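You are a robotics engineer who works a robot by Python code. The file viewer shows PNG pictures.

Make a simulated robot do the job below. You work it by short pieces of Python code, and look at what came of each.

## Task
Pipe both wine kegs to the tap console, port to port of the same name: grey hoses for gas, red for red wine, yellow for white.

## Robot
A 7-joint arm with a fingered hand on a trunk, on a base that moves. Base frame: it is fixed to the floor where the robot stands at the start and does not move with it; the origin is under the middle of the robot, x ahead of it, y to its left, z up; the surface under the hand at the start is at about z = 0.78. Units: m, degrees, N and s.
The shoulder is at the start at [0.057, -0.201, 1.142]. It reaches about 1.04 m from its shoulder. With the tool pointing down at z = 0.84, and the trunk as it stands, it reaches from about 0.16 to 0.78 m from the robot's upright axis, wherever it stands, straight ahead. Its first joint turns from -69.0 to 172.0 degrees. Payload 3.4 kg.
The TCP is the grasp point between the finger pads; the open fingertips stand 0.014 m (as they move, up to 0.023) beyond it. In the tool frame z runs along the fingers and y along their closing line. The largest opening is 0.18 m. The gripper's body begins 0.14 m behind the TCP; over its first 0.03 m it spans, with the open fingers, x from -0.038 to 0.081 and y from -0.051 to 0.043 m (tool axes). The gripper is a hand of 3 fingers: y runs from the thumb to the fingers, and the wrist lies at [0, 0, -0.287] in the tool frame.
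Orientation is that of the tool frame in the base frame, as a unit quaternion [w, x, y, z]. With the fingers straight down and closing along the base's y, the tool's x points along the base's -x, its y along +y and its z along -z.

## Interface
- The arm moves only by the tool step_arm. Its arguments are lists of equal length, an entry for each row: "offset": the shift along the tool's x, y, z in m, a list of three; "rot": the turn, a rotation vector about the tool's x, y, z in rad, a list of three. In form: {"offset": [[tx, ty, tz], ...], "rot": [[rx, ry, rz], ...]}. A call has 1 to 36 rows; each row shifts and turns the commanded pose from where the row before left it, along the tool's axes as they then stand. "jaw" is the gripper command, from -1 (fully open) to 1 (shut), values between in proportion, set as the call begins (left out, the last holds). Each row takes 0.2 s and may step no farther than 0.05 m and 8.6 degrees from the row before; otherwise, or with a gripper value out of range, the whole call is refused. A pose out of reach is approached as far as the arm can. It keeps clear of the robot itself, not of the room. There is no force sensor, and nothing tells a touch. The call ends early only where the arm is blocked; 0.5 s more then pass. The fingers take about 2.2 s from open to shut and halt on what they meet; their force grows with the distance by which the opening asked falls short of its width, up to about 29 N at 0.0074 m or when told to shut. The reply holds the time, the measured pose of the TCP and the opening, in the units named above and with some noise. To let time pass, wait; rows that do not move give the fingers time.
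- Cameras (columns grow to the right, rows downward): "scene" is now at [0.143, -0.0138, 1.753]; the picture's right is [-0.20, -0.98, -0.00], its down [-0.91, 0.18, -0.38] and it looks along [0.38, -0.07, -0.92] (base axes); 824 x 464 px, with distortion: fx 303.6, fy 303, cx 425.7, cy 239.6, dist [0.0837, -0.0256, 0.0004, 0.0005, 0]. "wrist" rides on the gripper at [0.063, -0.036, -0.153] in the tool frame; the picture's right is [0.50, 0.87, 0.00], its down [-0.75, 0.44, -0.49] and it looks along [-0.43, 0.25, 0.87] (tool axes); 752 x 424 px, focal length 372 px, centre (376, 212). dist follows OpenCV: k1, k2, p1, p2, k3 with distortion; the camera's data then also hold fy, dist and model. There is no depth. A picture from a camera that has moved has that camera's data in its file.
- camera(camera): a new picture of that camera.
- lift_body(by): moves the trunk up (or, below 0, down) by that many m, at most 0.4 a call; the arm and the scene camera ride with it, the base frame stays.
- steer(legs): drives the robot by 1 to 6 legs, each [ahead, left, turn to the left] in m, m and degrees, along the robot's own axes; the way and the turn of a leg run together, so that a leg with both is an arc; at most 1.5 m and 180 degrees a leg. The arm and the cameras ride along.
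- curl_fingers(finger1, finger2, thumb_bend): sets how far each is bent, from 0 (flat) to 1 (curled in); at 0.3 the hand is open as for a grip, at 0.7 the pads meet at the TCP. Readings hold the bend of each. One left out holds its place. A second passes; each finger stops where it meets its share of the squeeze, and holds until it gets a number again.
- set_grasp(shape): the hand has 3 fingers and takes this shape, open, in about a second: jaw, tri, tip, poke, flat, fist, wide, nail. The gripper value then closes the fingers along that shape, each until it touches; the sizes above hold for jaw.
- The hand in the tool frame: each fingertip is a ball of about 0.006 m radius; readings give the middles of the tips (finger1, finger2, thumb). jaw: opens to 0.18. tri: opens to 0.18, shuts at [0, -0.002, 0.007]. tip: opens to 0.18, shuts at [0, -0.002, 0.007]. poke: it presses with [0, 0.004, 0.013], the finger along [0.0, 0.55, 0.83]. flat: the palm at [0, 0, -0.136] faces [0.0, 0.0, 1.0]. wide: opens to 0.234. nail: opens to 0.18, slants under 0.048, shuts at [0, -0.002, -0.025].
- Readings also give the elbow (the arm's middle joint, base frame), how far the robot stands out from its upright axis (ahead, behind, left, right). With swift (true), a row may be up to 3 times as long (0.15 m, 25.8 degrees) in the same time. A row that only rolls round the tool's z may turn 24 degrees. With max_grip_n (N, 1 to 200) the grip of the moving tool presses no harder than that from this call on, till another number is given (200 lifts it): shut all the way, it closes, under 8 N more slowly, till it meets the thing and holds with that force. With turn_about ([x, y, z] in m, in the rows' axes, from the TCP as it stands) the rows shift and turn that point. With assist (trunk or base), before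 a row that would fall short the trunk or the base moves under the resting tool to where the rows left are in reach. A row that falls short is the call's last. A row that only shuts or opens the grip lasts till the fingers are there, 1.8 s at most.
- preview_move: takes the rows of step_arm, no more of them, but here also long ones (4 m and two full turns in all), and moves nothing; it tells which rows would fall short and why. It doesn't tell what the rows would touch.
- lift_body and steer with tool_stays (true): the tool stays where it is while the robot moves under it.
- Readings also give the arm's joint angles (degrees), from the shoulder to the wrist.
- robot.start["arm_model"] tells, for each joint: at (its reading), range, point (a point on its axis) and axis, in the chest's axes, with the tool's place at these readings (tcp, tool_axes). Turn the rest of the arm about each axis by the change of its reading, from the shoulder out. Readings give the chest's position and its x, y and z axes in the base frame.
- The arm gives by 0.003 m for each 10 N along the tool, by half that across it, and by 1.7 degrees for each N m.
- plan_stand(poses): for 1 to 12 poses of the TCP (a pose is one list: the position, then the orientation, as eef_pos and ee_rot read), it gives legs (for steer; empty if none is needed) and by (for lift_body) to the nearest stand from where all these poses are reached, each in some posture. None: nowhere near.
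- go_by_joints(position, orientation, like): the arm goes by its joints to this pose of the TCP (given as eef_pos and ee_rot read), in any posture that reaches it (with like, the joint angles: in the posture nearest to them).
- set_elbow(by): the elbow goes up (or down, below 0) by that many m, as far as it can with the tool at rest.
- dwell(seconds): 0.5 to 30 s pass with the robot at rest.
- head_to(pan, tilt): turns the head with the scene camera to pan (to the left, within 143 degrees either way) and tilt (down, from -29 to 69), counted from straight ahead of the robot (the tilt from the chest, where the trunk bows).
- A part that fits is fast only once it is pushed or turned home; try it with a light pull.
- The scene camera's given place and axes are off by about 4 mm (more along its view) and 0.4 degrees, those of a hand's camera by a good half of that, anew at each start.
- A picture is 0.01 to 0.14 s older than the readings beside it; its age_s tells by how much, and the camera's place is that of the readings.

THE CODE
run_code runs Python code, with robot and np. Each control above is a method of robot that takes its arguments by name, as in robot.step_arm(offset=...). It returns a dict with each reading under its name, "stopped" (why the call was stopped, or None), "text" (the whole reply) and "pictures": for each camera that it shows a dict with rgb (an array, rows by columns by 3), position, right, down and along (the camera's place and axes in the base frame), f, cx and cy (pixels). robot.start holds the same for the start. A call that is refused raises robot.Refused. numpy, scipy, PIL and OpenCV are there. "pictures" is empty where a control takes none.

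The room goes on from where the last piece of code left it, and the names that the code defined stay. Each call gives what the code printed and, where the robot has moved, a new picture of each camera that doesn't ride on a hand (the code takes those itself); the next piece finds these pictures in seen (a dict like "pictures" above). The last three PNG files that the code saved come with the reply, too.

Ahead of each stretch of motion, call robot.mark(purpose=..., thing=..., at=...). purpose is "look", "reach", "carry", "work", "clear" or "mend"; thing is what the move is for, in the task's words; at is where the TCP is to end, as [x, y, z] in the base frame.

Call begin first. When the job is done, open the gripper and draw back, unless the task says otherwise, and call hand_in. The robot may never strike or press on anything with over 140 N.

Request:
begin()

```text
The code runs in /workdir/runs/start0.
time_s: 0.0
eef_pos: [0.5082, 0.1248, 1.2917]
ee_rot: [-0.001, 0.0, 1.0, 0.001]
grip_width: 0.18
shape: jaw
bend: [0.3, 0.3, 0.3]
fingertips: [[0.0821, 0.0479, 0.0071], [-0.084, 0.0487, 0.0077], [0.0006, -0.0964, 0.0065]]
joint angles: [141.3, -3.2, -81.4, 58.3, 127.7, -115.1, -16.4]
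elbow: [0.3277, -0.1498, 1.4128]
trunk travel left (down, up): [-0.25, 0.292]
robot x, y, heading: [-0.0028, 0.0023, 0.0]
stands out: [0.602, 0.256, 0.239, 0.264]
chest position: [0.041, -0.0008, 1.1439]
chest axes: [[0.9919, 0.0002, -0.1271], [0.0, 1.0, 0.0013], [0.1271, -0.0013, 0.9919]]
head pan, tilt: [-11.3, 67.3]
at 0 s; pictures: scene
```

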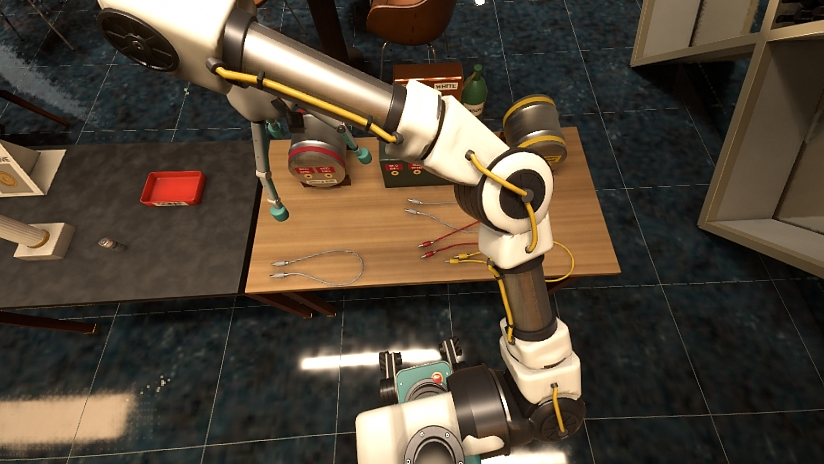

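```python
import numpy as np, cv2
from PIL import Image
print(robot.start.keys())
print(robot.start['text'])
print(robot.start['arm_model'])
for k,v in robot.start['pictures'].items():
    print(k,{a:b for a,b in v.items() if a!='rgb'})
r=robot.camera(camera='wrist')
print(r['text'])
w=r['pictures']['wrist']
print({a:b for a,b in w.items() if a!='rgb'})
Image.fromarray(w['rgb']).resize((1504,848),Image.LANCZOS).save('w0.png')
s=robot.start['pictures']['scene']
Image.fromarray(s['rgb']).crop((230,40,640,310)).resize((1640,1080),Image.LANCZOS).save('s0.png')
```

```text
dict_keys(['stopped', 'text', 'time_s', 'eef_pos', 'ee_rot', 'grip_width', 'shape', 'bend', 'fingertips', 'joint angles', 'elbow', 'trunk travel left (down, up)', 'robot x, y, heading', 'stands out', 'chest position', 'chest axes', 'head pan, tilt', 'pictures', 'arm_model'])
time_s: 0.0
eef_pos: [0.5082, 0.1248, 1.2917]
ee_rot: [-0.001, 0.0, 1.0, 0.001]
grip_width: 0.18
shape: jaw
bend: [0.3, 0.3, 0.3]
fingertips: [[0.0821, 0.0479, 0.0071], [-0.084, 0.0487, 0.0077], [0.0006, -0.0964, 0.0065]]
joint angles: [141.3, -3.2, -81.4, 58.3, 127.7, -115.1, -16.4]
elbow: [0.3277, -0.1498, 1.4128]
trunk travel left (down, up): [-0.25, 0.292]
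robot x, y, heading: [-0.0028, 0.0023, 0.0]
stands out: [0.602, 0.256, 0.239, 0.264]
chest position: [0.041, -0.0008, 1.1439]
chest axes: [[0.9919, 0.0002, -0.1271], [0.0, 1.0, 0.0013], [0.1271, -0.0013, 0.9919]]
head pan, tilt: [-11.3, 67.3]
{'at': [141.3, -3.15, -81.45, 58.31, 127.74, -115.08, -16.4], 'range': [[-66.0, 170.0], [-23.0, 147.0], [-147.0, 147.0], [2.0, 144.0], [-164.0, 164.0], [-115.0, 115.0], [-172.0, 172.0]], 'point': [[0.0159, -0.1246, 0.0004], [0.0159, -0.1995, 0.0005], [0.0876, -0.193, 0.0907], [0.2502, -0.1463, 0.3027], [0.2923, -0.0626, 0.3746], [0.4035, 0.1287, 0.4921], [0.4106, 0.1286, 0.4375]], 'axis': [[-0.0002, -1.0, 0.0013], [0.7826, -0.0009, -0.6225], [0.6215, 0.0559, 0.7814], [-0.7689, -0.1475, 0.6221], [0.1988, 0.8696, 0.4519], [0.9512, -0.2823, 0.1248], [0.1296, -0.0017, -0.9916]], 'slides': [False, False, False, False, False, False, False], 'tcp': [0.4407, 0.1283, 0.2073], 'tool_axes': [[-0.9916, -0.0001, -0.1296], [0.0001, 1.0, -0.0017], [0.1296, -0.0017, -0.9916]]}
scene {'position': array([ 0.143 , -0.0138,  1.753 ]), 'right': array([-1.967e-01, -9.805e-01, -6.000e-04]), 'down': array([-0.9057,  0.1819, -0.383 ]), 'along': array([ 0.3756, -0.0748, -0.9238]), 'f': 303.6, 'cx': 425.7, 'cy': 239.6, 'fy': 303.0, 'dist': array([ 0.0837, -0.0256,  0.0004,  0.0005,  0.    ]), 'model': 'radial', 'age_s': 0.024}
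wrist {'position': array([0.4462, 0.0897, 1.4448]), 'right': array([-0.5003,  0.8659,  0.0009]), 'down': array([0.754 , 0.4351, 0.492 ]), 'along': array([ 0.4256,  0.2468, -0.8705]), 'f': 372.2, 'cx': 376.0, 'cy': 212.0, 'age_s': 0.029}
taken
{'position': array([0.4462, 0.0897, 1.4448]), 'right': array([-0.5003,  0.8659,  0.0009]), 'down': array([0.754 , 0.4351, 0.492 ]), 'along': array([ 0.4256,  0.2468, -0.8705]), 'f': 372.2, 'cx': 376.0, 'cy': 212.0, 'age_s': 0.029}
at 0 s; pictures: w0.png, s0.png
```

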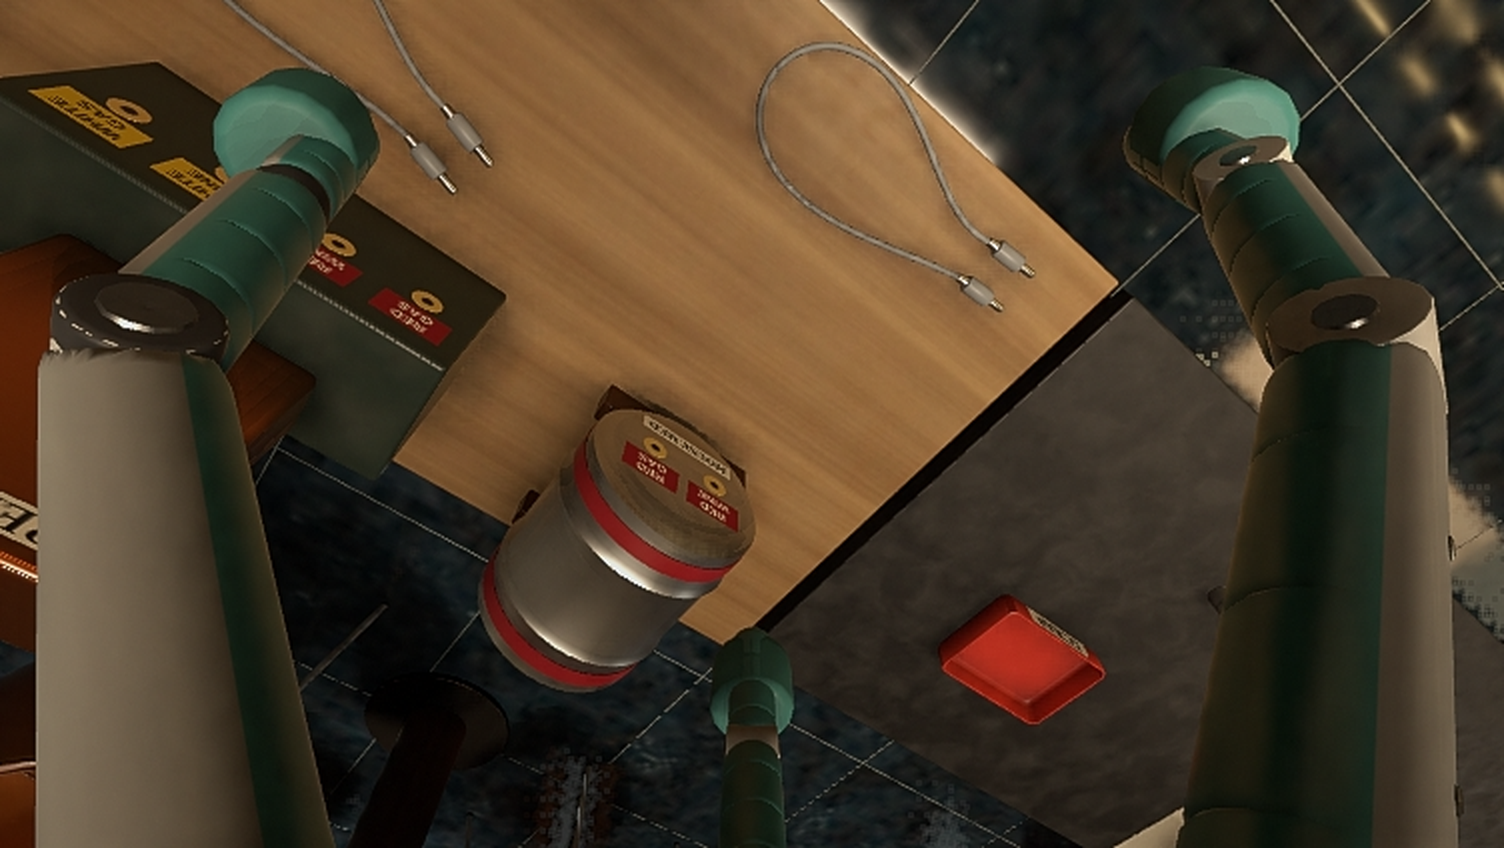

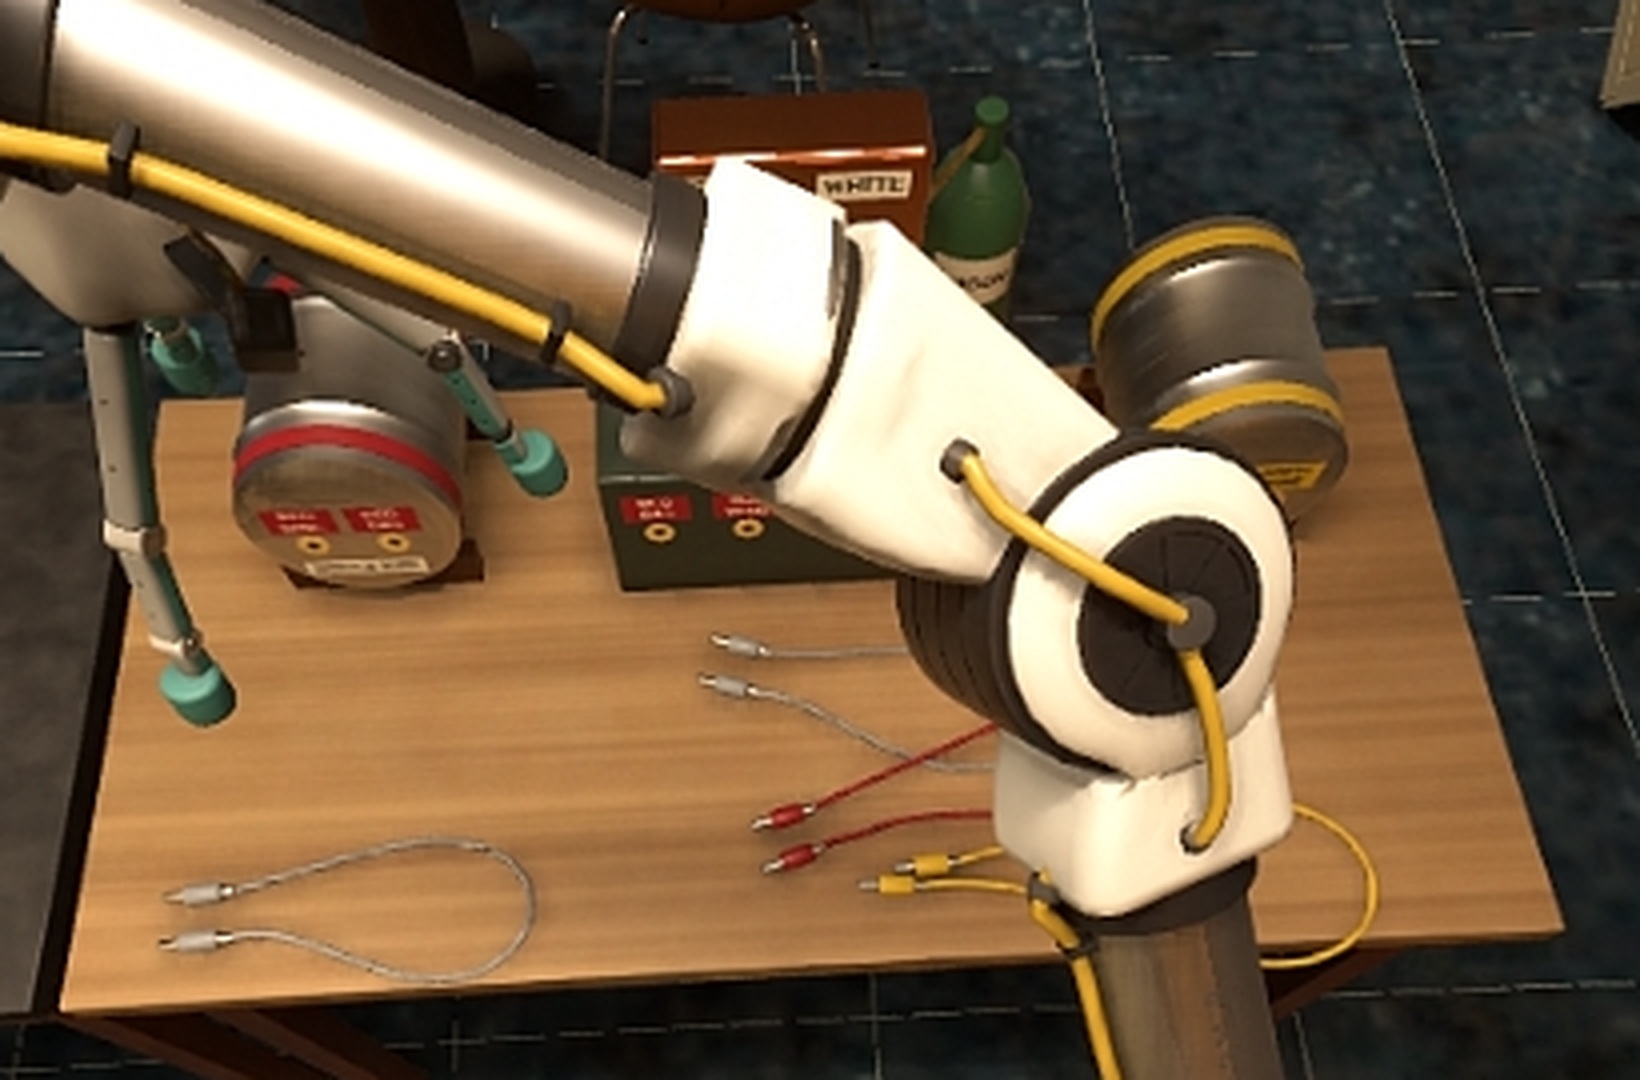

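```python
from scipy.spatial.transform import Rotation as Rot
np.set_printoptions(precision=4,suppress=True,linewidth=160)
def Kd(p):
    K=np.array([[p['f'],0,p['cx']],[0,p.get('fy',p['f']),p['cy']],[0,0,1.]])
    return K,np.array(p.get('dist',np.zeros(5)),float)
def Rc(p):
    M=np.array([p['right'],p['down'],p['along']],float).T
    u,_,vt=np.linalg.svd(M); return u@vt
def ray(p,u,v):
    K,d=Kd(p)
    x=cv2.undistortPointsIter(np.array([[[u,v]]],float),K,d,None,None,(cv2.TERM_CRITERIA_COUNT|cv2.TERM_CRITERIA_EPS,100,1e-10))[0,0]
    r=Rc(p)@np.array([x[0],x[1],1.]); return np.array(p['position'],float),r/np.linalg.norm(r)
def onz(p,u,v,z):
    o,r=ray(p,u,v); return o+r*(z-o[2])/r[2]
def onplane(p,u,v,p0,n):
    o,r=ray(p,u,v); return o+r*(np.dot(np.array(p0)-o,n))/np.dot(r,n)
def proj(p,X):
    K,d=Kd(p); X=np.atleast_2d(np.array(X,float))
    Xc=(X-p['position'])@Rc(p)
    return cv2.projectPoints(Xc.reshape(-1,1,3),np.zeros(3),np.zeros(3),K,d)[0].reshape(-1,2)
def tri(obs):
    A=np.zeros((3,3));b=np.zeros(3);rs=[]
    for p,u,v in obs:
        o,r=ray(p,u,v); M=np.eye(3)-np.outer(r,r); A+=M;b+=M@o; rs.append((o,M))
    X=np.linalg.solve(A,b)
    return X,np.array([np.linalg.norm(M@(X-o)) for o,M in rs])
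def crop(p,box,sc,name,grid=10,pts=None):
    x0,y0,x1,y1=box
    im=cv2.resize(p['rgb'][y0:y1,x0:x1],None,fx=sc,fy=sc,interpolation=cv2.INTER_CUBIC).copy()
    if grid:
        for x in range((x0//grid+1)*grid,x1,grid):
            X=int((x-x0+0.5)*sc); cv2.line(im,(X,0),(X,8),(0,255,255),1); cv2.putText(im,str(x),(X-12,20),0,0.38,(0,255,255),1)
        for y in range((y0//grid+1)*grid,y1,grid):
            Y=int((y-y0+0.5)*sc); cv2.line(im,(0,Y),(8,Y),(0,255,255),1); cv2.putText(im,str(y),(10,Y+4),0,0.38,(0,255,255),1)
    if pts is not None:
        for u,v in pts:
            cv2.drawMarker(im,(int(round((u-x0+0.5)*sc-0.5)),int(round((v-y0+0.5)*sc-0.5))),(0,255,0),cv2.MARKER_CROSS,9,1)
    Image.fromarray(im).save(name)
S0=robot.start['pictures']['scene']; W0=w
def s_(x,y): return (230+x/4-0.5,40+y/4-0.5)
def w_(x,y): return (x/2-0.5,y/2-0.5)
for n,a,b in [('tbl near left',(62,1008),(1117,283)),('keg wine',(313,544),(714,486)),('keg gas',(394,541),(655,447)),('con rgas',(659,531),(426,302)),('con rwine',(748,527),(339,244)),
 ('g1 a',(199,894),(979,292)),('g1 b',(195,941),(1008,256)),('g2 a',(742,646),(427,161)),('g2 b',(730,686),(463,133)),('con bl',(621,590),(505,295))]:
    print(n,*tri([(S0,*s_(*a)),(W0,*w_(*b))]))
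for n,a in [('nl',(62,1008)),('nr',(1562,930)),('fr',(1386,348)),('fl',(161,402)),('red a',(785,815)),('red b',(797,857)),('y a',(932,864)),('y b',(897,884)),('con bl',(621,590)),('con b',(890,577))]:
    print(n,onz(S0,*s_(*a),0.78))
crop(W0,(440,90,540,170),12,'a.png')
crop(W0,(180,30,270,110),12,'b.png')
crop(W0,(280,180,400,300),9,'c.png')
```

```text
tbl near left [0.4724 0.4941 0.7883] [0.0039 0.0039]
keg wine [0.7516 0.2334 0.9508] [0.0026 0.0026]
keg gas [0.7388 0.1734 0.9567] [0.0007 0.0007]
con rgas [ 0.7402 -0.0268  0.9102] [0.0018 0.0018]
con rwine [ 0.7355 -0.0997  0.8998] [0.0031 0.0031]
g1 a [0.5395 0.3826 0.8063] [0.0047 0.0047]
g1 b [0.501  0.3859 0.8044] [0.0056 0.0056]
g2 a [ 0.6702 -0.0806  0.8252] [0.0006 0.0006]
g2 b [ 0.6372 -0.0639  0.8193] [0.0001 0.0001]
con bl [0.7405 0.0141 0.8349] [0.0008 0.0008]
nl [0.4768 0.5028 0.78  ]
nr [ 0.304  -0.6852  0.78  ]
fr [ 0.8993 -0.7741  0.78  ]
fl [1.0721 0.4214 0.78  ]
red a [ 0.5252 -0.0901  0.78  ]
red b [ 0.4854 -0.0925  0.78  ]
y a [ 0.4567 -0.2034  0.78  ]
y b [ 0.4451 -0.1702  0.78  ]
con bl [0.777  0.0152 0.78  ]
con b [ 0.7416 -0.2337  0.78  ]
at 0 s; pictures: a.png, b.png, c.png
```

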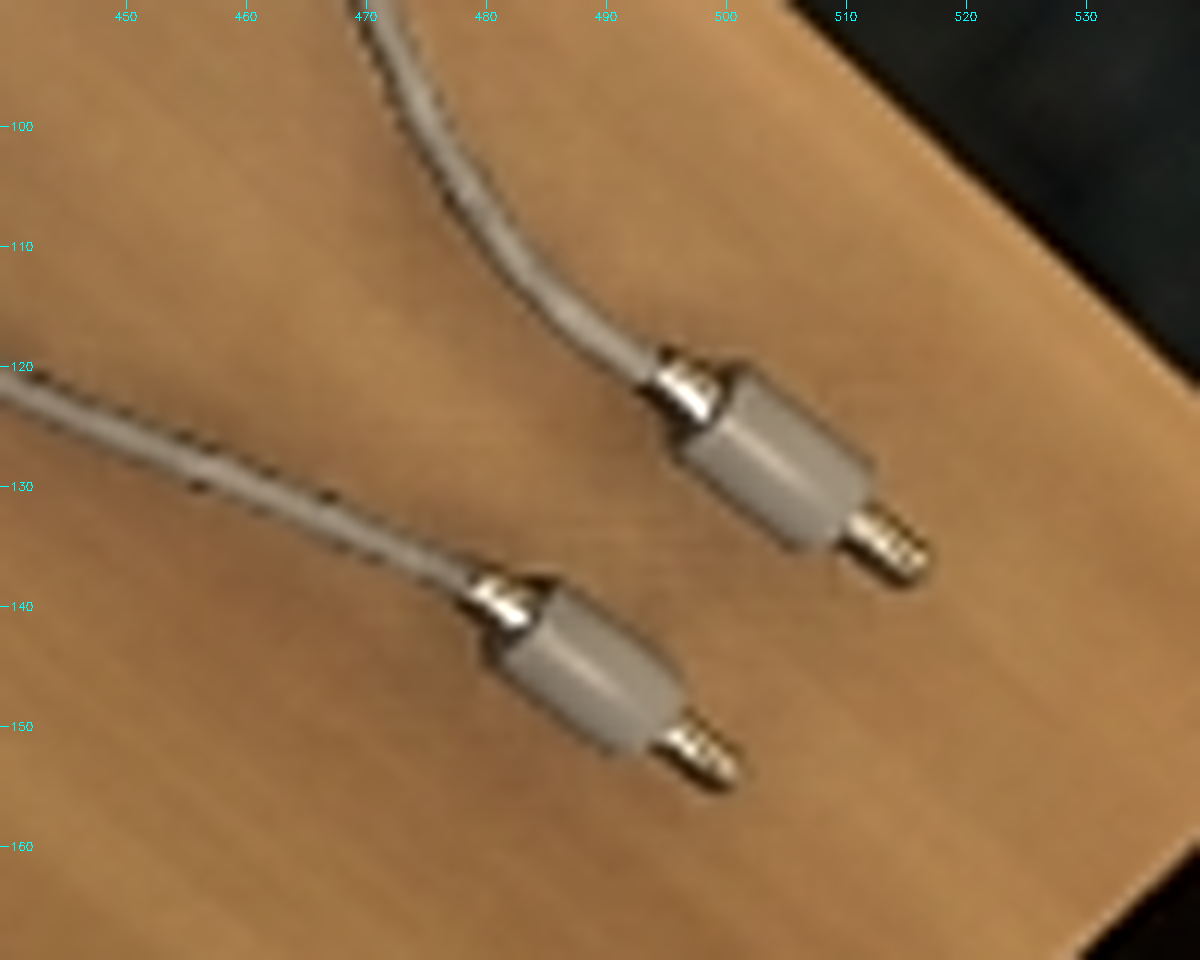

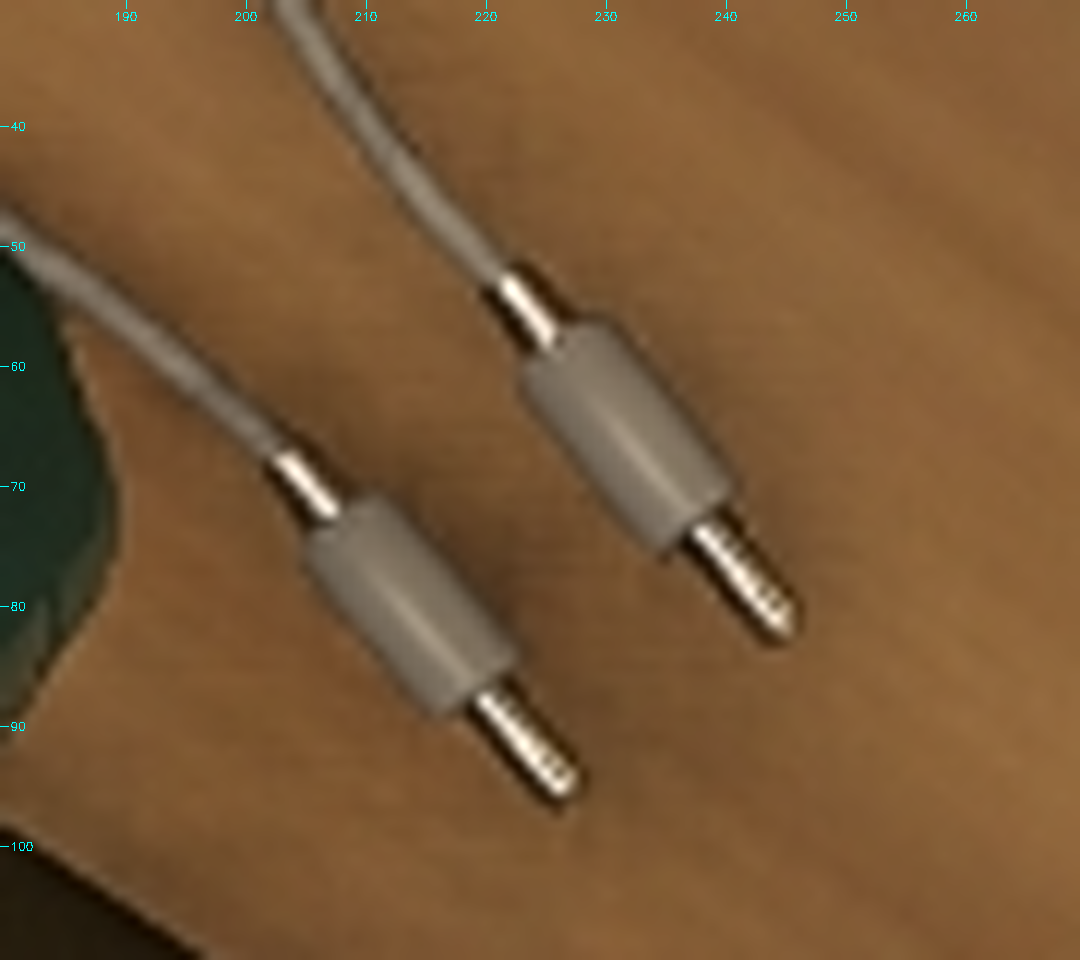

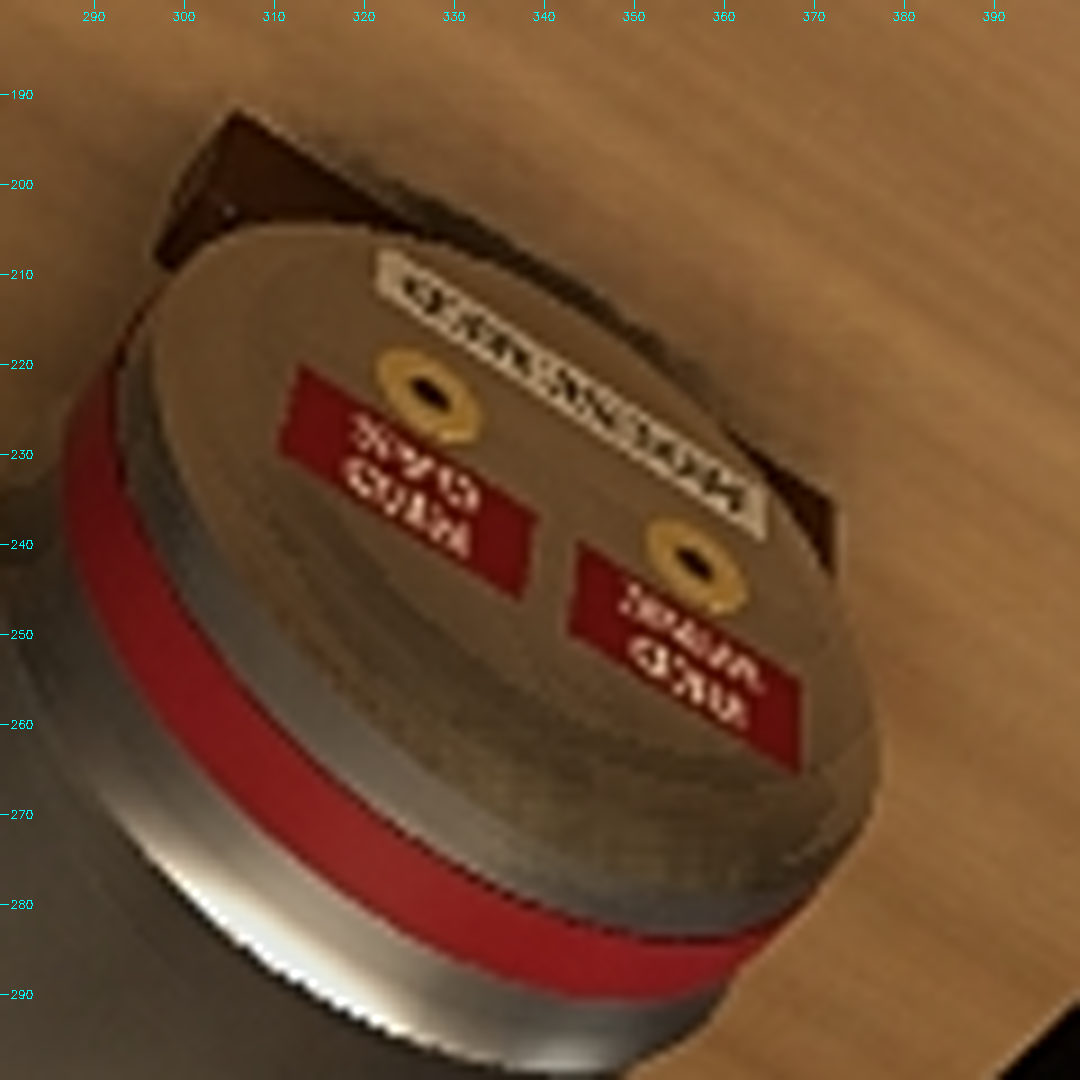

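```python
def RT(r):
    q=r['ee_rot']; return Rot.from_quat([q[1],q[2],q[3],q[0]]).as_matrix(), np.array(r['eef_pos'],float)
R0,p0=RT(robot.start)
tips=np.array(robot.start['fingertips'])@R0.T+p0
print(tips,proj(W0,tips),proj(S0,tips))
crop(W0,(0,0,752,424),2,'a.png',grid=50,pts=proj(W0,tips))
crop(S0,(230,70,400,240),7,'b.png',grid=10,pts=proj(S0,tips))
print(r.keys())
import inspect
print([m for m in dir(robot) if not m.startswith('_')])
```

```text
[[0.4261 0.1727 1.2849]
 [0.5922 0.1735 1.2839]
 [0.5076 0.0284 1.285 ]] [[577.3959  69.8389]
 [374.9927 324.5507]
 [167.921   65.7061]] [[285.6717 214.3005]
 [282.1499 137.7952]
 [364.724  162.3035]]
dict_keys(['stopped', 'text', 'taken', 'pictures'])
['Refused', 'start']
at 0 s; pictures: a.png, b.png
```

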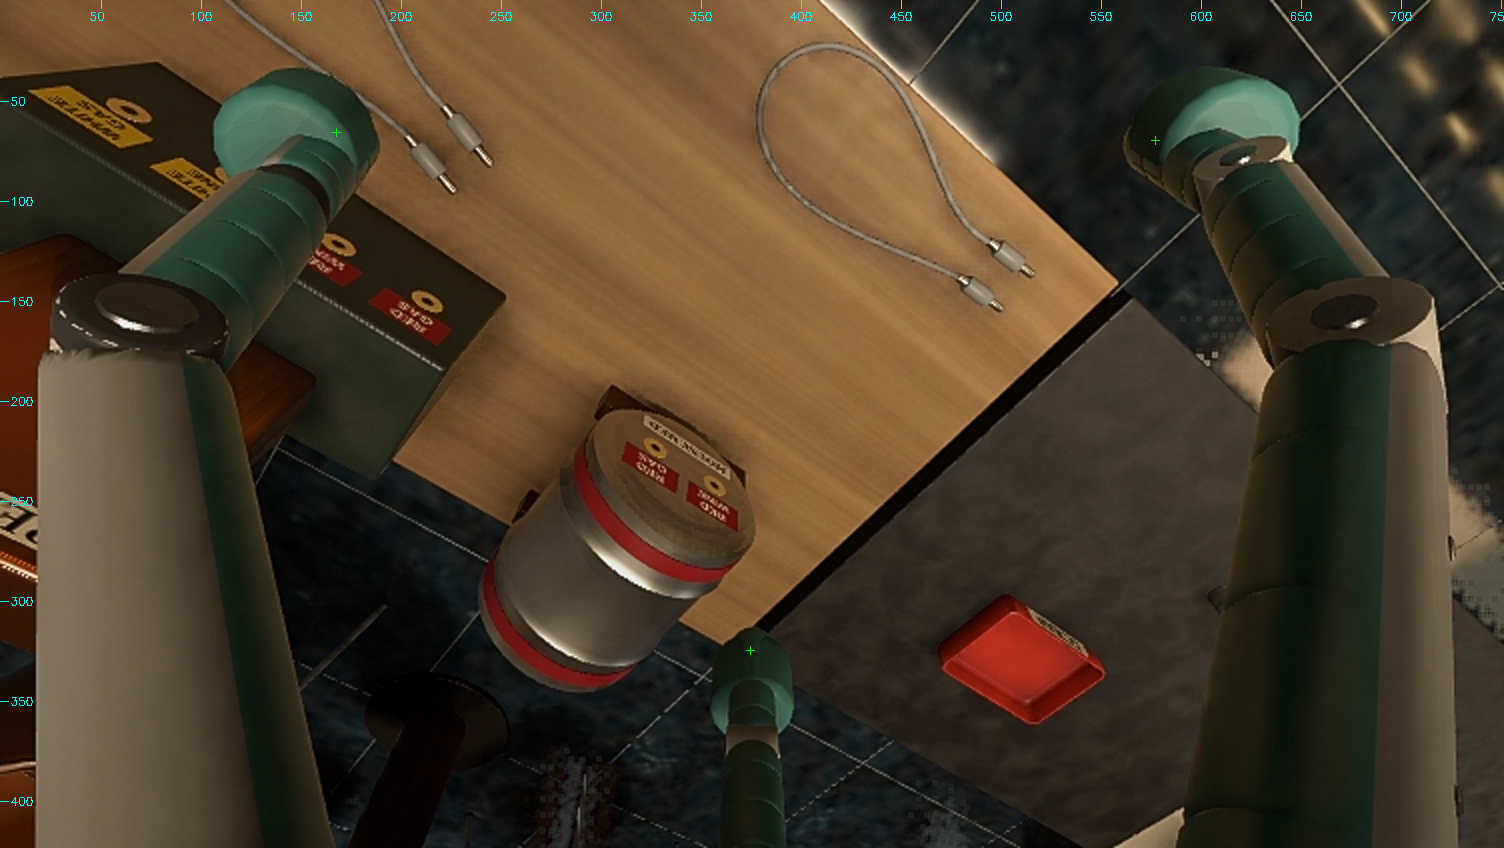

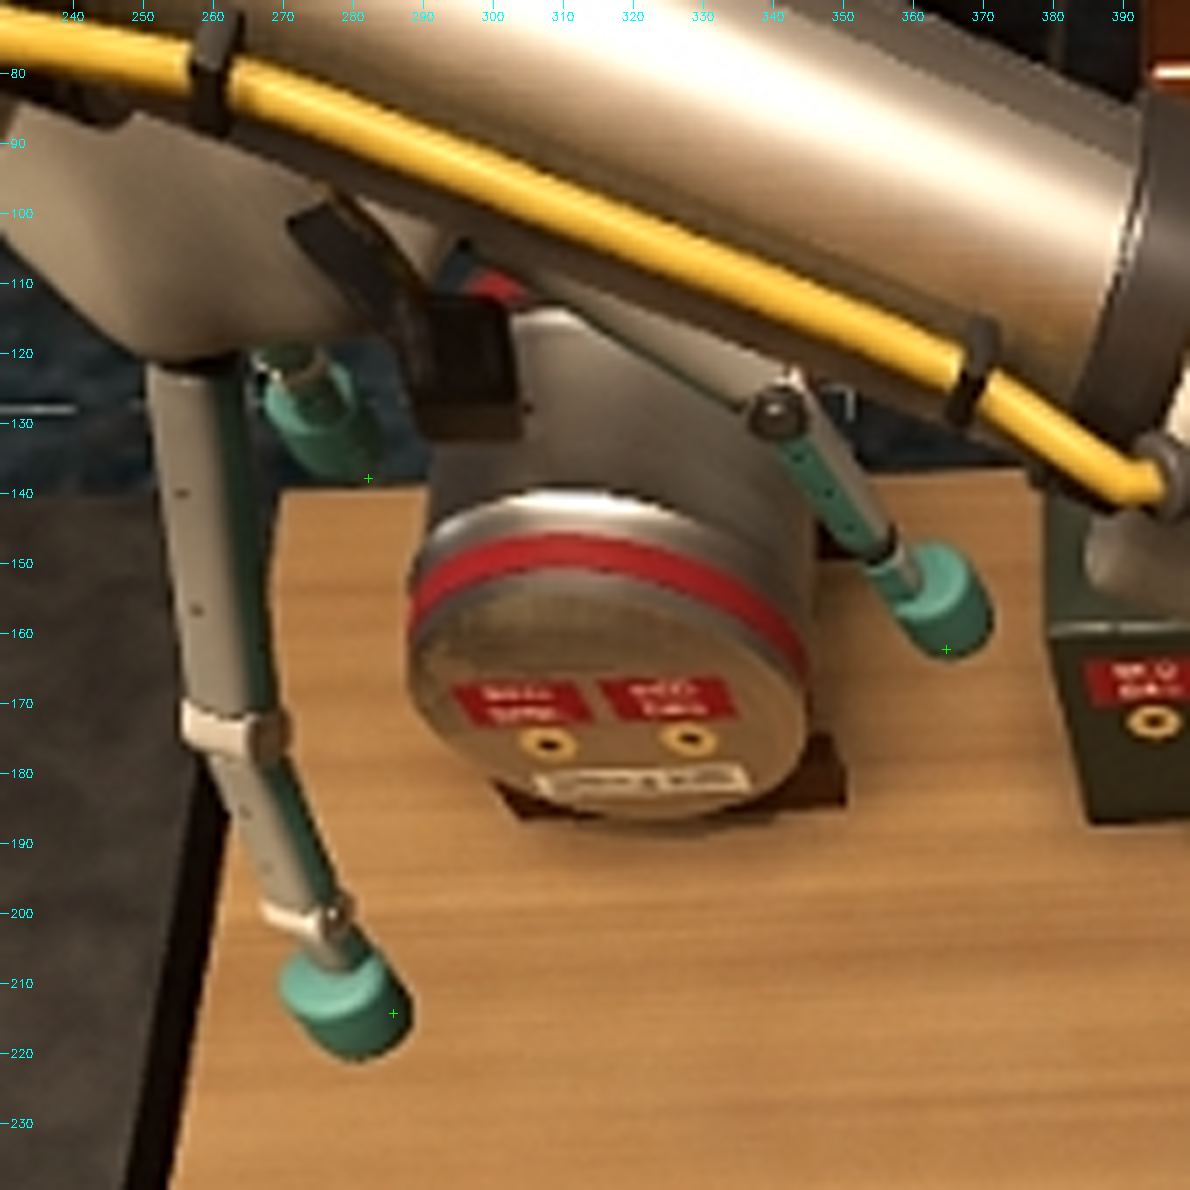

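```python
def tool(X,R=R0,p=p0): return (np.array(X)-p)@R
def fplane(ang,R=R0):
    a=np.radians(ang); return R@np.array([-np.sin(a),np.cos(a),0]),np.array([np.cos(a),np.sin(a),0])
for nm,ang,cam,pts in [('f1 scene',30,S0,[(257.5,122),(263,174),(274,202),(277,210),(281,221)]),('th scene',-90,S0,[(341,128),(356,150),(362,154),(365,164)]),
   ('th wrist',-90,W0,[w_(130,335),w_(275,190),w_(285,130)]),('f1 wrist',30,W0,[w_(1355,335),w_(1255,170),w_(1235,125)])]:
    n,e=fplane(ang)
    for u,v in pts:
        X=tool(onplane(cam,u,v,p0,n)); print(nm,(u,v),'r %.4f z %.4f'%(X@e,X[2]))
# plug dims from wrist picture
def c_(box,sc,x,y): return (box[0]+(x+0.5)/sc-0.5, box[1]+(y+0.5)/sc-0.5)
b=(180,30)
for nm,pts in [('g2b',[(505,275),(565,345),(700,520),(790,635),(522,375),(605,318),(712,505),(682,540)])]:
    P=[onz(W0,*c_(b,12,*q),0.789) for q in pts]
    print(np.array(P)); print([np.linalg.norm(P[i]-P[j]) for i,j in [(0,1),(1,2),(2,3),(4,5),(6,7)]])
h=[(958,276),(900,256),(840,228),(790,188),(765,145),(760,100),(780,62),(825,45),(870,58),(905,100),(935,160),(960,215),(988,241)]
P=np.array([onz(W0,*w_(*q),0.783) for q in h]); print(P, np.linalg.norm(np.diff(P,axis=0),axis=1).sum())
crop(W0,(90,20,210,110),10,'a.png')
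crop(W0,(545,20,665,110),10,'b.png')
crop(W0,(335,300,415,400),10,'c.png')
```

```text
f1 scene (257.5, 122) r 0.0357 z -0.1443
f1 scene (263, 174) r 0.0784 z -0.0873
f1 scene (274, 202) r 0.0955 z -0.0356
f1 scene (277, 210) r 0.1011 z -0.0192
f1 scene (281, 221) r 0.1096 z 0.0047
th scene (341, 128) r 0.0764 z -0.0833
th scene (356, 150) r 0.0880 z -0.0290
th scene (362, 154) r 0.0960 z -0.0165
th scene (365, 164) r 0.0959 z 0.0122
th wrist (64.5, 167.0) r 0.0787 z -0.0764
th wrist (137.0, 94.5) r 0.0895 z -0.0281
th wrist (142.0, 64.5) r 0.1011 z -0.0035
f1 wrist (677.0, 167.0) r 0.0785 z -0.0758
f1 wrist (627.0, 84.5) r 0.0955 z -0.0267
f1 wrist (617.0, 62.0) r 0.1037 z -0.0059
[[ 0.6341 -0.0914  0.789 ]
 [ 0.6385 -0.0815  0.789 ]
 [ 0.651  -0.0577  0.789 ]
 [ 0.6594 -0.0415  0.789 ]
 [ 0.6452 -0.0853  0.789 ]
 [ 0.6325 -0.0779  0.789 ]
 [ 0.6483 -0.057   0.789 ]
 [ 0.6548 -0.059   0.789 ]]
[np.float64(0.01091677035904119), np.float64(0.026821967163198606), np.float64(0.018264214311301773), np.float64(0.014694839420458185), np.float64(0.006824356925019873)]
[[0.5397 0.3617 0.783 ]
 [0.5511 0.3047 0.783 ]
 [0.5571 0.2437 0.783 ]
 [0.5497 0.1872 0.783 ]
 [0.5302 0.1506 0.783 ]
 [0.5021 0.1293 0.783 ]
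 [0.4699 0.1291 0.783 ]
 [0.4417 0.1537 0.783 ]
 [0.4315 0.1898 0.783 ]
 [0.4427 0.2322 0.783 ]
 [0.4683 0.2819 0.783 ]
 [0.4946 0.329  0.783 ]
 [0.5005 0.365  0.783 ]] 0.5504738114195958
at 0 s; pictures: a.png, b.png, c.png
```

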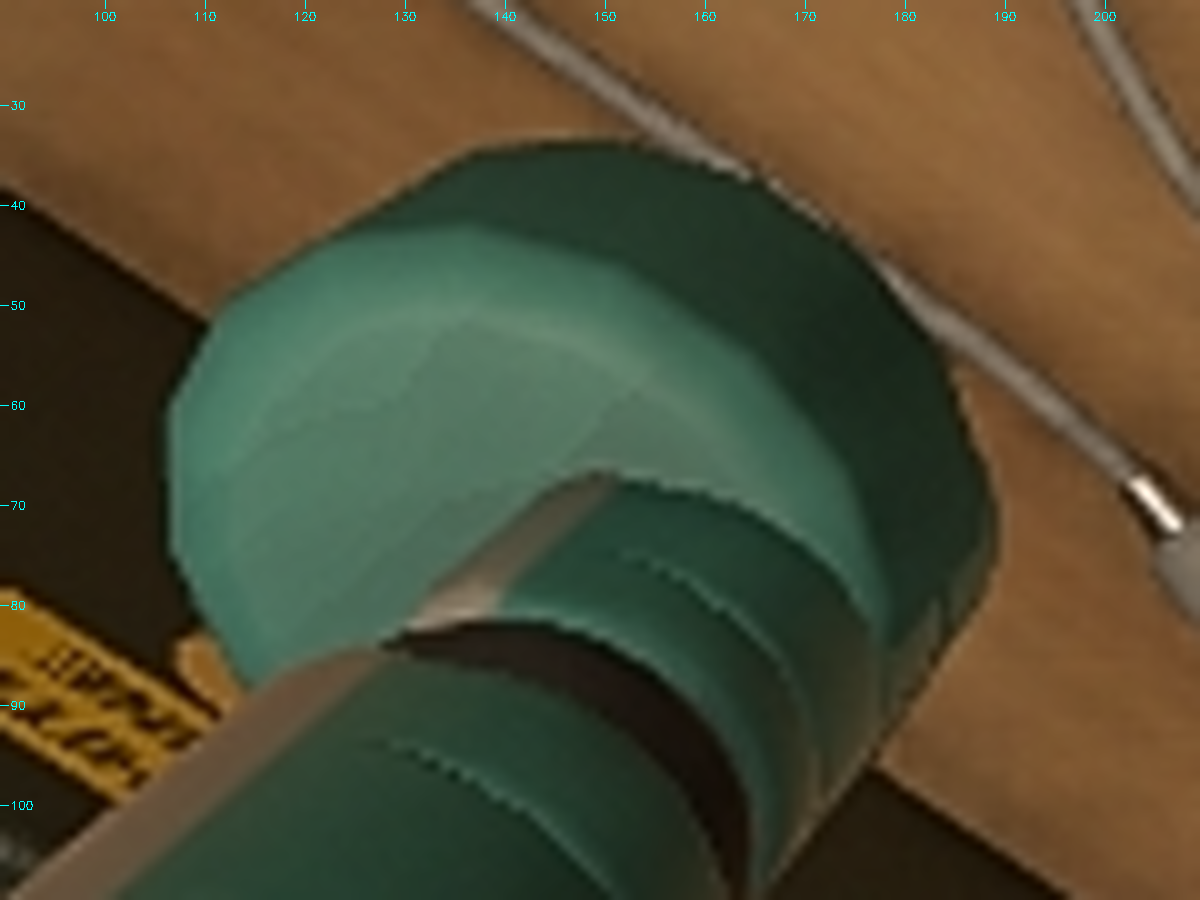

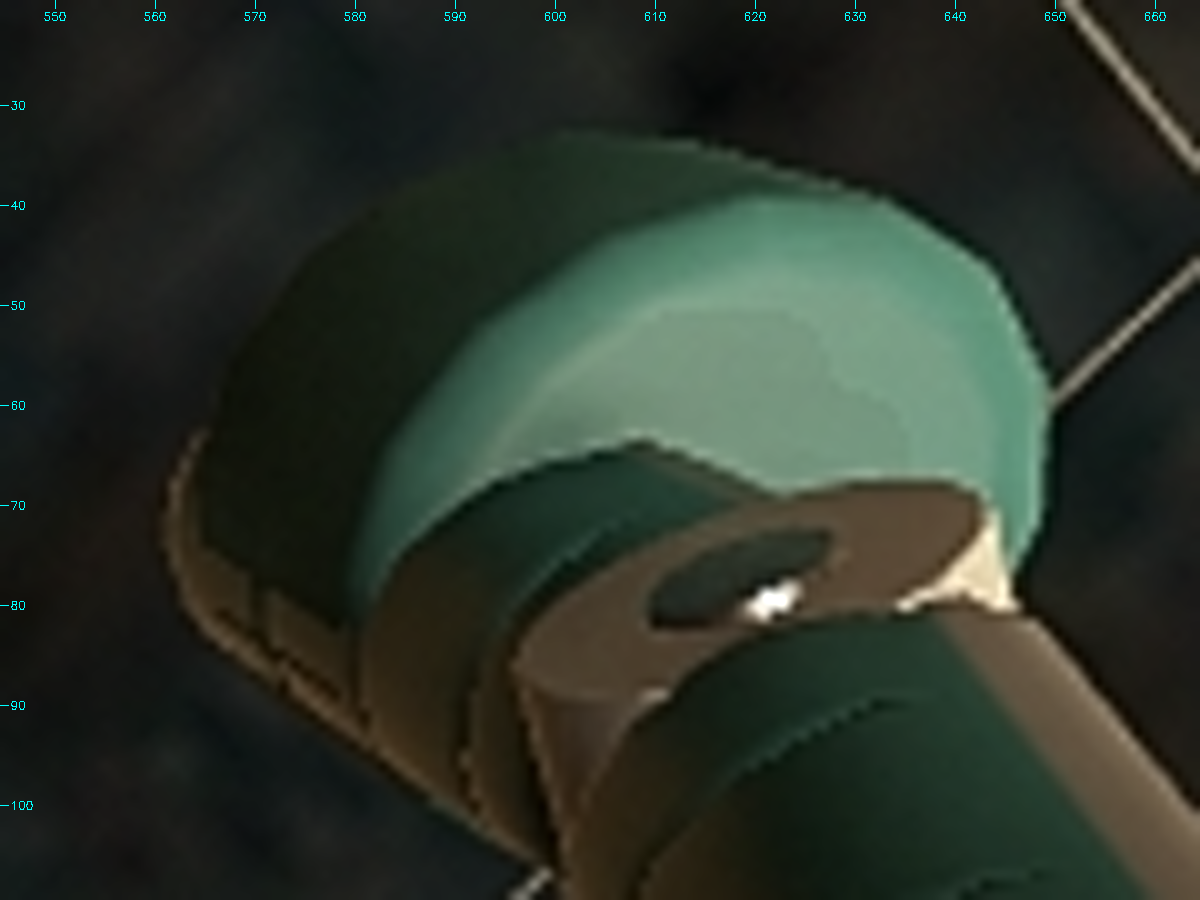

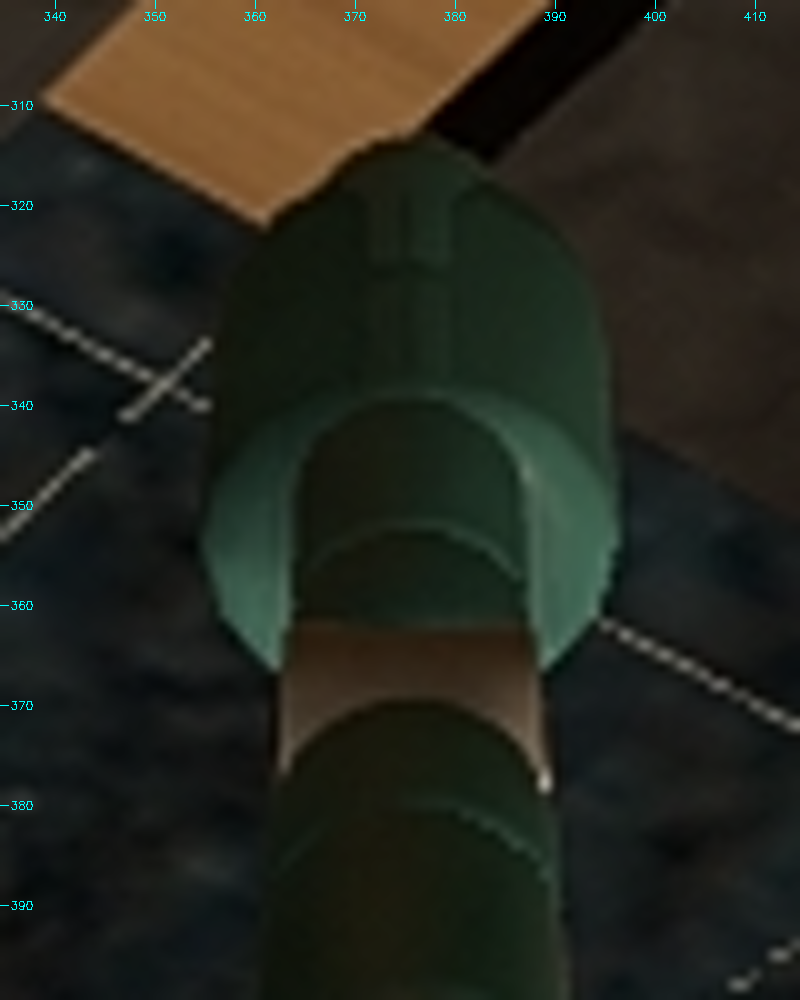

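```python
from scipy.optimize import least_squares
AM=robot.start['arm_model']
q_at=np.radians(AM['at']); qr=np.radians(AM['range']); JP=np.array(AM['point']); JA=np.array(AM['axis']); JA/=np.linalg.norm(JA,axis=1)[:,None]
def fk(q,chestR,chestp):
    R=np.eye(3);t=np.zeros(3);pts=[]
    for i in range(7):
        pts.append(R@JP[i]+t)
        Ri=Rot.from_rotvec(JA[i]*(q[i]-q_at[i])).as_matrix()
        t=t+R@(JP[i]-Ri@JP[i]); R=R@Ri
    p=R@np.array(AM['tcp'])+t; Rt=R@np.array(AM['tool_axes']).T
    return chestR@Rt, chestR@p+chestp, np.array(pts)@chestR.T+chestp
def chest(r): return np.array(r['chest axes']).T, np.array(r['chest position'])
print(fk(q_at,*chest(robot.start)))
def Rz(d): return Rot.from_euler('z',d,degrees=True).as_matrix()
def handR(yaw,lean=30,roll=0):
    # plug points along yaw; tool -x is the front; hand leans back by lean; roll about the plug axis
    base=np.array([[-1,0,0],[0,1,0],[0,0,-1.]]).T
    return Rz(yaw)@Rot.from_euler('x',roll,degrees=True).as_matrix()@Rot.from_euler('y',-lean,degrees=True).as_matrix()@base
def quat(R):
    q=Rot.from_matrix(R).as_quat(); return [float(q[3]),float(q[0]),float(q[1]),float(q[2])]
print(handR(0))
def ik(R,p,cR,cp,q0,w=0.02):
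    mid=qr.mean(1);half=(qr[:,1]-qr[:,0])/2
    def f(q):
        Rq,pq,_=fk(q,cR,cp)
        return np.r_[(pq-p)*10,Rot.from_matrix(Rq@R.T).as_rotvec()*3,w*((q-mid)/half)**3]
    s=least_squares(f,np.clip(q0,qr[:,0]+1e-3,qr[:,1]-1e-3),bounds=(qr[:,0],qr[:,1]))
    return s.x,np.linalg.norm(s.fun[:6])
poses={'pick a':(handR(82),[0.545,0.385,0.79]),'con rg':(handR(-8),[0.755,-0.02,0.87]),'keg w':(handR(-8),[0.80,0.25,0.88]),'pick r':(handR(100),[0.52,-0.09,0.79]),'pick y':(handR(90),[0.45,-0.19,0.79]),'con wg':(handR(-8),[0.72,-0.24,0.87]),'wkeg':(handR(-8),[0.70,-0.58,0.88])}
cR,cp=chest(robot.start)
for st in [(0,0,0),(0.09,0.06,0),(0.09,0.15,0),(0.09,0.25,0)]:
    print(st)
    for n,(R,p) in poses.items():
        q,e=ik(R,np.array(p),Rz(st[2])@cR,Rz(st[2])@cp+[st[0],st[1],0],np.radians([60,20,-60,70,90,-50,0]))
        print('  ',n,np.round(np.degrees(q)),round(e,3),fk(q,Rz(st[2])@cR,Rz(st[2])@cp+[st[0],st[1],0])[2][3])
print(robot.plan_stand(poses=[list(p)+quat(R) for R,p in poses.values()])['text'])
```

```text
(array([[-1.    , -0.0001,  0.0025],
       [-0.0001,  1.    , -0.0004],
       [-0.0025, -0.0004, -1.    ]]), array([0.5045, 0.1273, 1.2937]), array([[ 0.0568, -0.1254,  1.1421],
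       [ 0.0568, -0.2003,  1.1421],
       [ 0.1394, -0.1939,  1.2225],
       [ 0.3276, -0.1474,  1.4122],
       [ 0.3785, -0.0638,  1.4782],
       [ 0.5038,  0.1273,  1.5809],
       [ 0.5039,  0.1273,  1.5258]]))
[[-0.866  0.     0.5  ]
 [ 0.     1.     0.   ]
 [-0.5    0.    -0.866]]
(0, 0, 0)
   pick a [ 82.  -9. -90.  80.  71. -60. -82.] 0.0 [ 0.4189 -0.1099  1.043 ]
   con rg [ 96.  22. -97.  95.  58. -80.  -4.] 0.0 [ 0.4249 -0.3161  1.1302]
   keg w [  97.  -23. -101.   40.   68.  -72.  -14.] 0.158 [ 0.3986 -0.0209  1.1331]
   pick r [  72.   54.  -73.  117.   96.  -71. -132.] 0.0 [ 0.2874 -0.4949  1.0465]
   pick y [  56.   75.  -60.  131.   95.  -66. -130.] 0.0 [ 0.1643 -0.5642  1.0709]
   con wg [ 88.  51. -87. 111.  55. -77. -19.] 0.0 [ 0.3191 -0.4808  1.1027]
   wkeg [ 74.  73. -65.  90.  71. -65. -64.] 0.0 [ 0.1905 -0.5601  1.1005]
(0.09, 0.06, 0)
   pick a [ 79.   2. -92. 106.  60. -65. -67.] 0.0 [ 0.5126 -0.1244  1.0196]
   con rg [  98.   36. -100.  118.   56.  -83.    5.] 0.0 [ 0.4767 -0.3409  1.1397]
   keg w [  99.   -5. -100.   78.   64.  -83.    6.] 0.0 [ 0.527  -0.0735  1.15  ]
   pick r [  63.   70.  -66.  132.   96.  -69. -134.] 0.0 [ 0.2853 -0.4918  1.0628]
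   pick y [  43.   95.  -54.  141.  102.  -55. -141.] 0.0 [ 0.1591 -0.5259  1.1576]
   con wg [ 81.  67. -81. 127.  53. -78. -19.] 0.0 [ 0.3209 -0.4821  1.098 ]
   wkeg [ 49.  87. -44.  98.  78. -60. -70.] 0.0 [ 0.1911 -0.5235  1.1276]
(0.09, 0.15, 0)
   pick a [ 77.  16. -90. 118.  60. -66. -69.] 0.0 [ 0.502  -0.1231  1.0093]
   con rg [ 92.  48. -94. 121.  54. -82.  -5.] 0.0 [ 0.4255 -0.3163  1.1171]
   keg w [ 101.    8. -101.   93.   63.  -82.    7.] 0.0 [ 0.5317 -0.0744  1.1605]
   pick r [  46.   77.  -47.  127.  103.  -73. -148.] 0.0 [ 0.2307 -0.4207  1.0725]
   pick y [  70.  100.  -79.  131.  112.  -62. -159.] 0.0 [ 0.1187 -0.4348  1.1632]
   con wg [ 73.  75. -71. 123.  57. -72. -31.] 0.0 [ 0.2665 -0.4148  1.099 ]
   wkeg [ 59.  83. -49.  80.  84. -62. -87.] 0.0 [ 0.2132 -0.4297  1.1162]
(0.09, 0.25, 0)
   pick a [ 73.  31. -86. 128.  61. -67. -75.] 0.0 [ 0.4657 -0.1187  1.0043]
   con rg [ 85.  60. -85. 121.  54. -78. -18.] 0.0 [ 0.362  -0.2681  1.1003]
   keg w [ 100.   22. -100.  104.   60.  -81.    4.] 0.0 [ 0.5144 -0.0679  1.1544]
   pick r [  16.   79.  -13.  117.  107.  -82. -162.] 0.0 [ 0.1901 -0.3263  1.066 ]
   pick y [ 102.  103. -105.  116.  114.  -75. -172.] 0.0 [ 0.0934 -0.3325  1.1298]
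   con wg [ 63.  82. -60. 114.  64. -66. -46.] 0.0 [ 0.2257 -0.3267  1.1082]
   wkeg [  77.   72.  -55.   46.   85.  -69. -112.] 0.0 [ 0.2906 -0.307   1.1082]
legs: [[0.15, 0.075, 0.0]]
by: 0.0
at 0 s; pictures: scene
```

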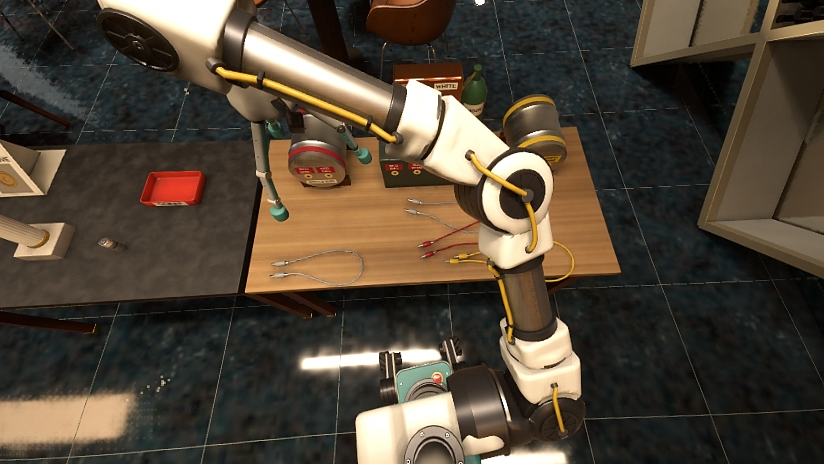

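```python
PICS=[]
def snap(cam='wrist',tag=''):
    p=robot.camera(camera=cam)['pictures'][cam]; p['tag']=tag; p['cam']=cam
    p['R'],p['p']=RT(last); PICS.append(p); return p
def show(r,keys=('stopped','time_s','eef_pos','ee_rot','grip_width','bend','fingertips','joint angles','robot x, y, heading')):
    print({k:r.get(k) for k in keys})
W0['R'],W0['p'],W0['tag'],W0['cam']=R0,p0,'start','wrist'; PICS.append(W0)
robot.mark(purpose='reach',thing='grey hose, first plug',at=[0.545,0.385,0.79])
last=robot.steer(legs=[[0.06,0.12,0]])
print(last['text'])
W1=snap(tag='after steer')
crop(W1,(0,0,752,424),2,'a.png',grid=50)
```

```text
time_s: 1.9
eef_pos: [0.5683, 0.2462, 1.2925]
ee_rot: [-0.001, 0.001, 1.0, 0.0]
grip_width: 0.18
shape: jaw
bend: [0.3, 0.3, 0.3]
fingertips: [[0.0821, 0.0479, 0.0071], [-0.084, 0.0487, 0.0077], [0.0006, -0.0964, 0.0065]]
joint angles: [141.3, -3.2, -81.4, 58.2, 127.8, -115.1, -16.4]
elbow: [0.3868, -0.0247, 1.4112]
trunk travel left (down, up): [-0.25, 0.292]
robot x, y, heading: [0.0584, 0.1222, -0.1]
stands out: [0.601, 0.282, 0.268, 0.268]
chest position: [0.1017, 0.1198, 1.1433]
chest axes: [[0.9919, -0.0011, -0.1271], [0.0012, 1.0, 0.0007], [0.1271, -0.0008, 0.9919]]
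head pan, tilt: [-11.3, 67.3]
at 2 s; pictures: scene, a.png
```

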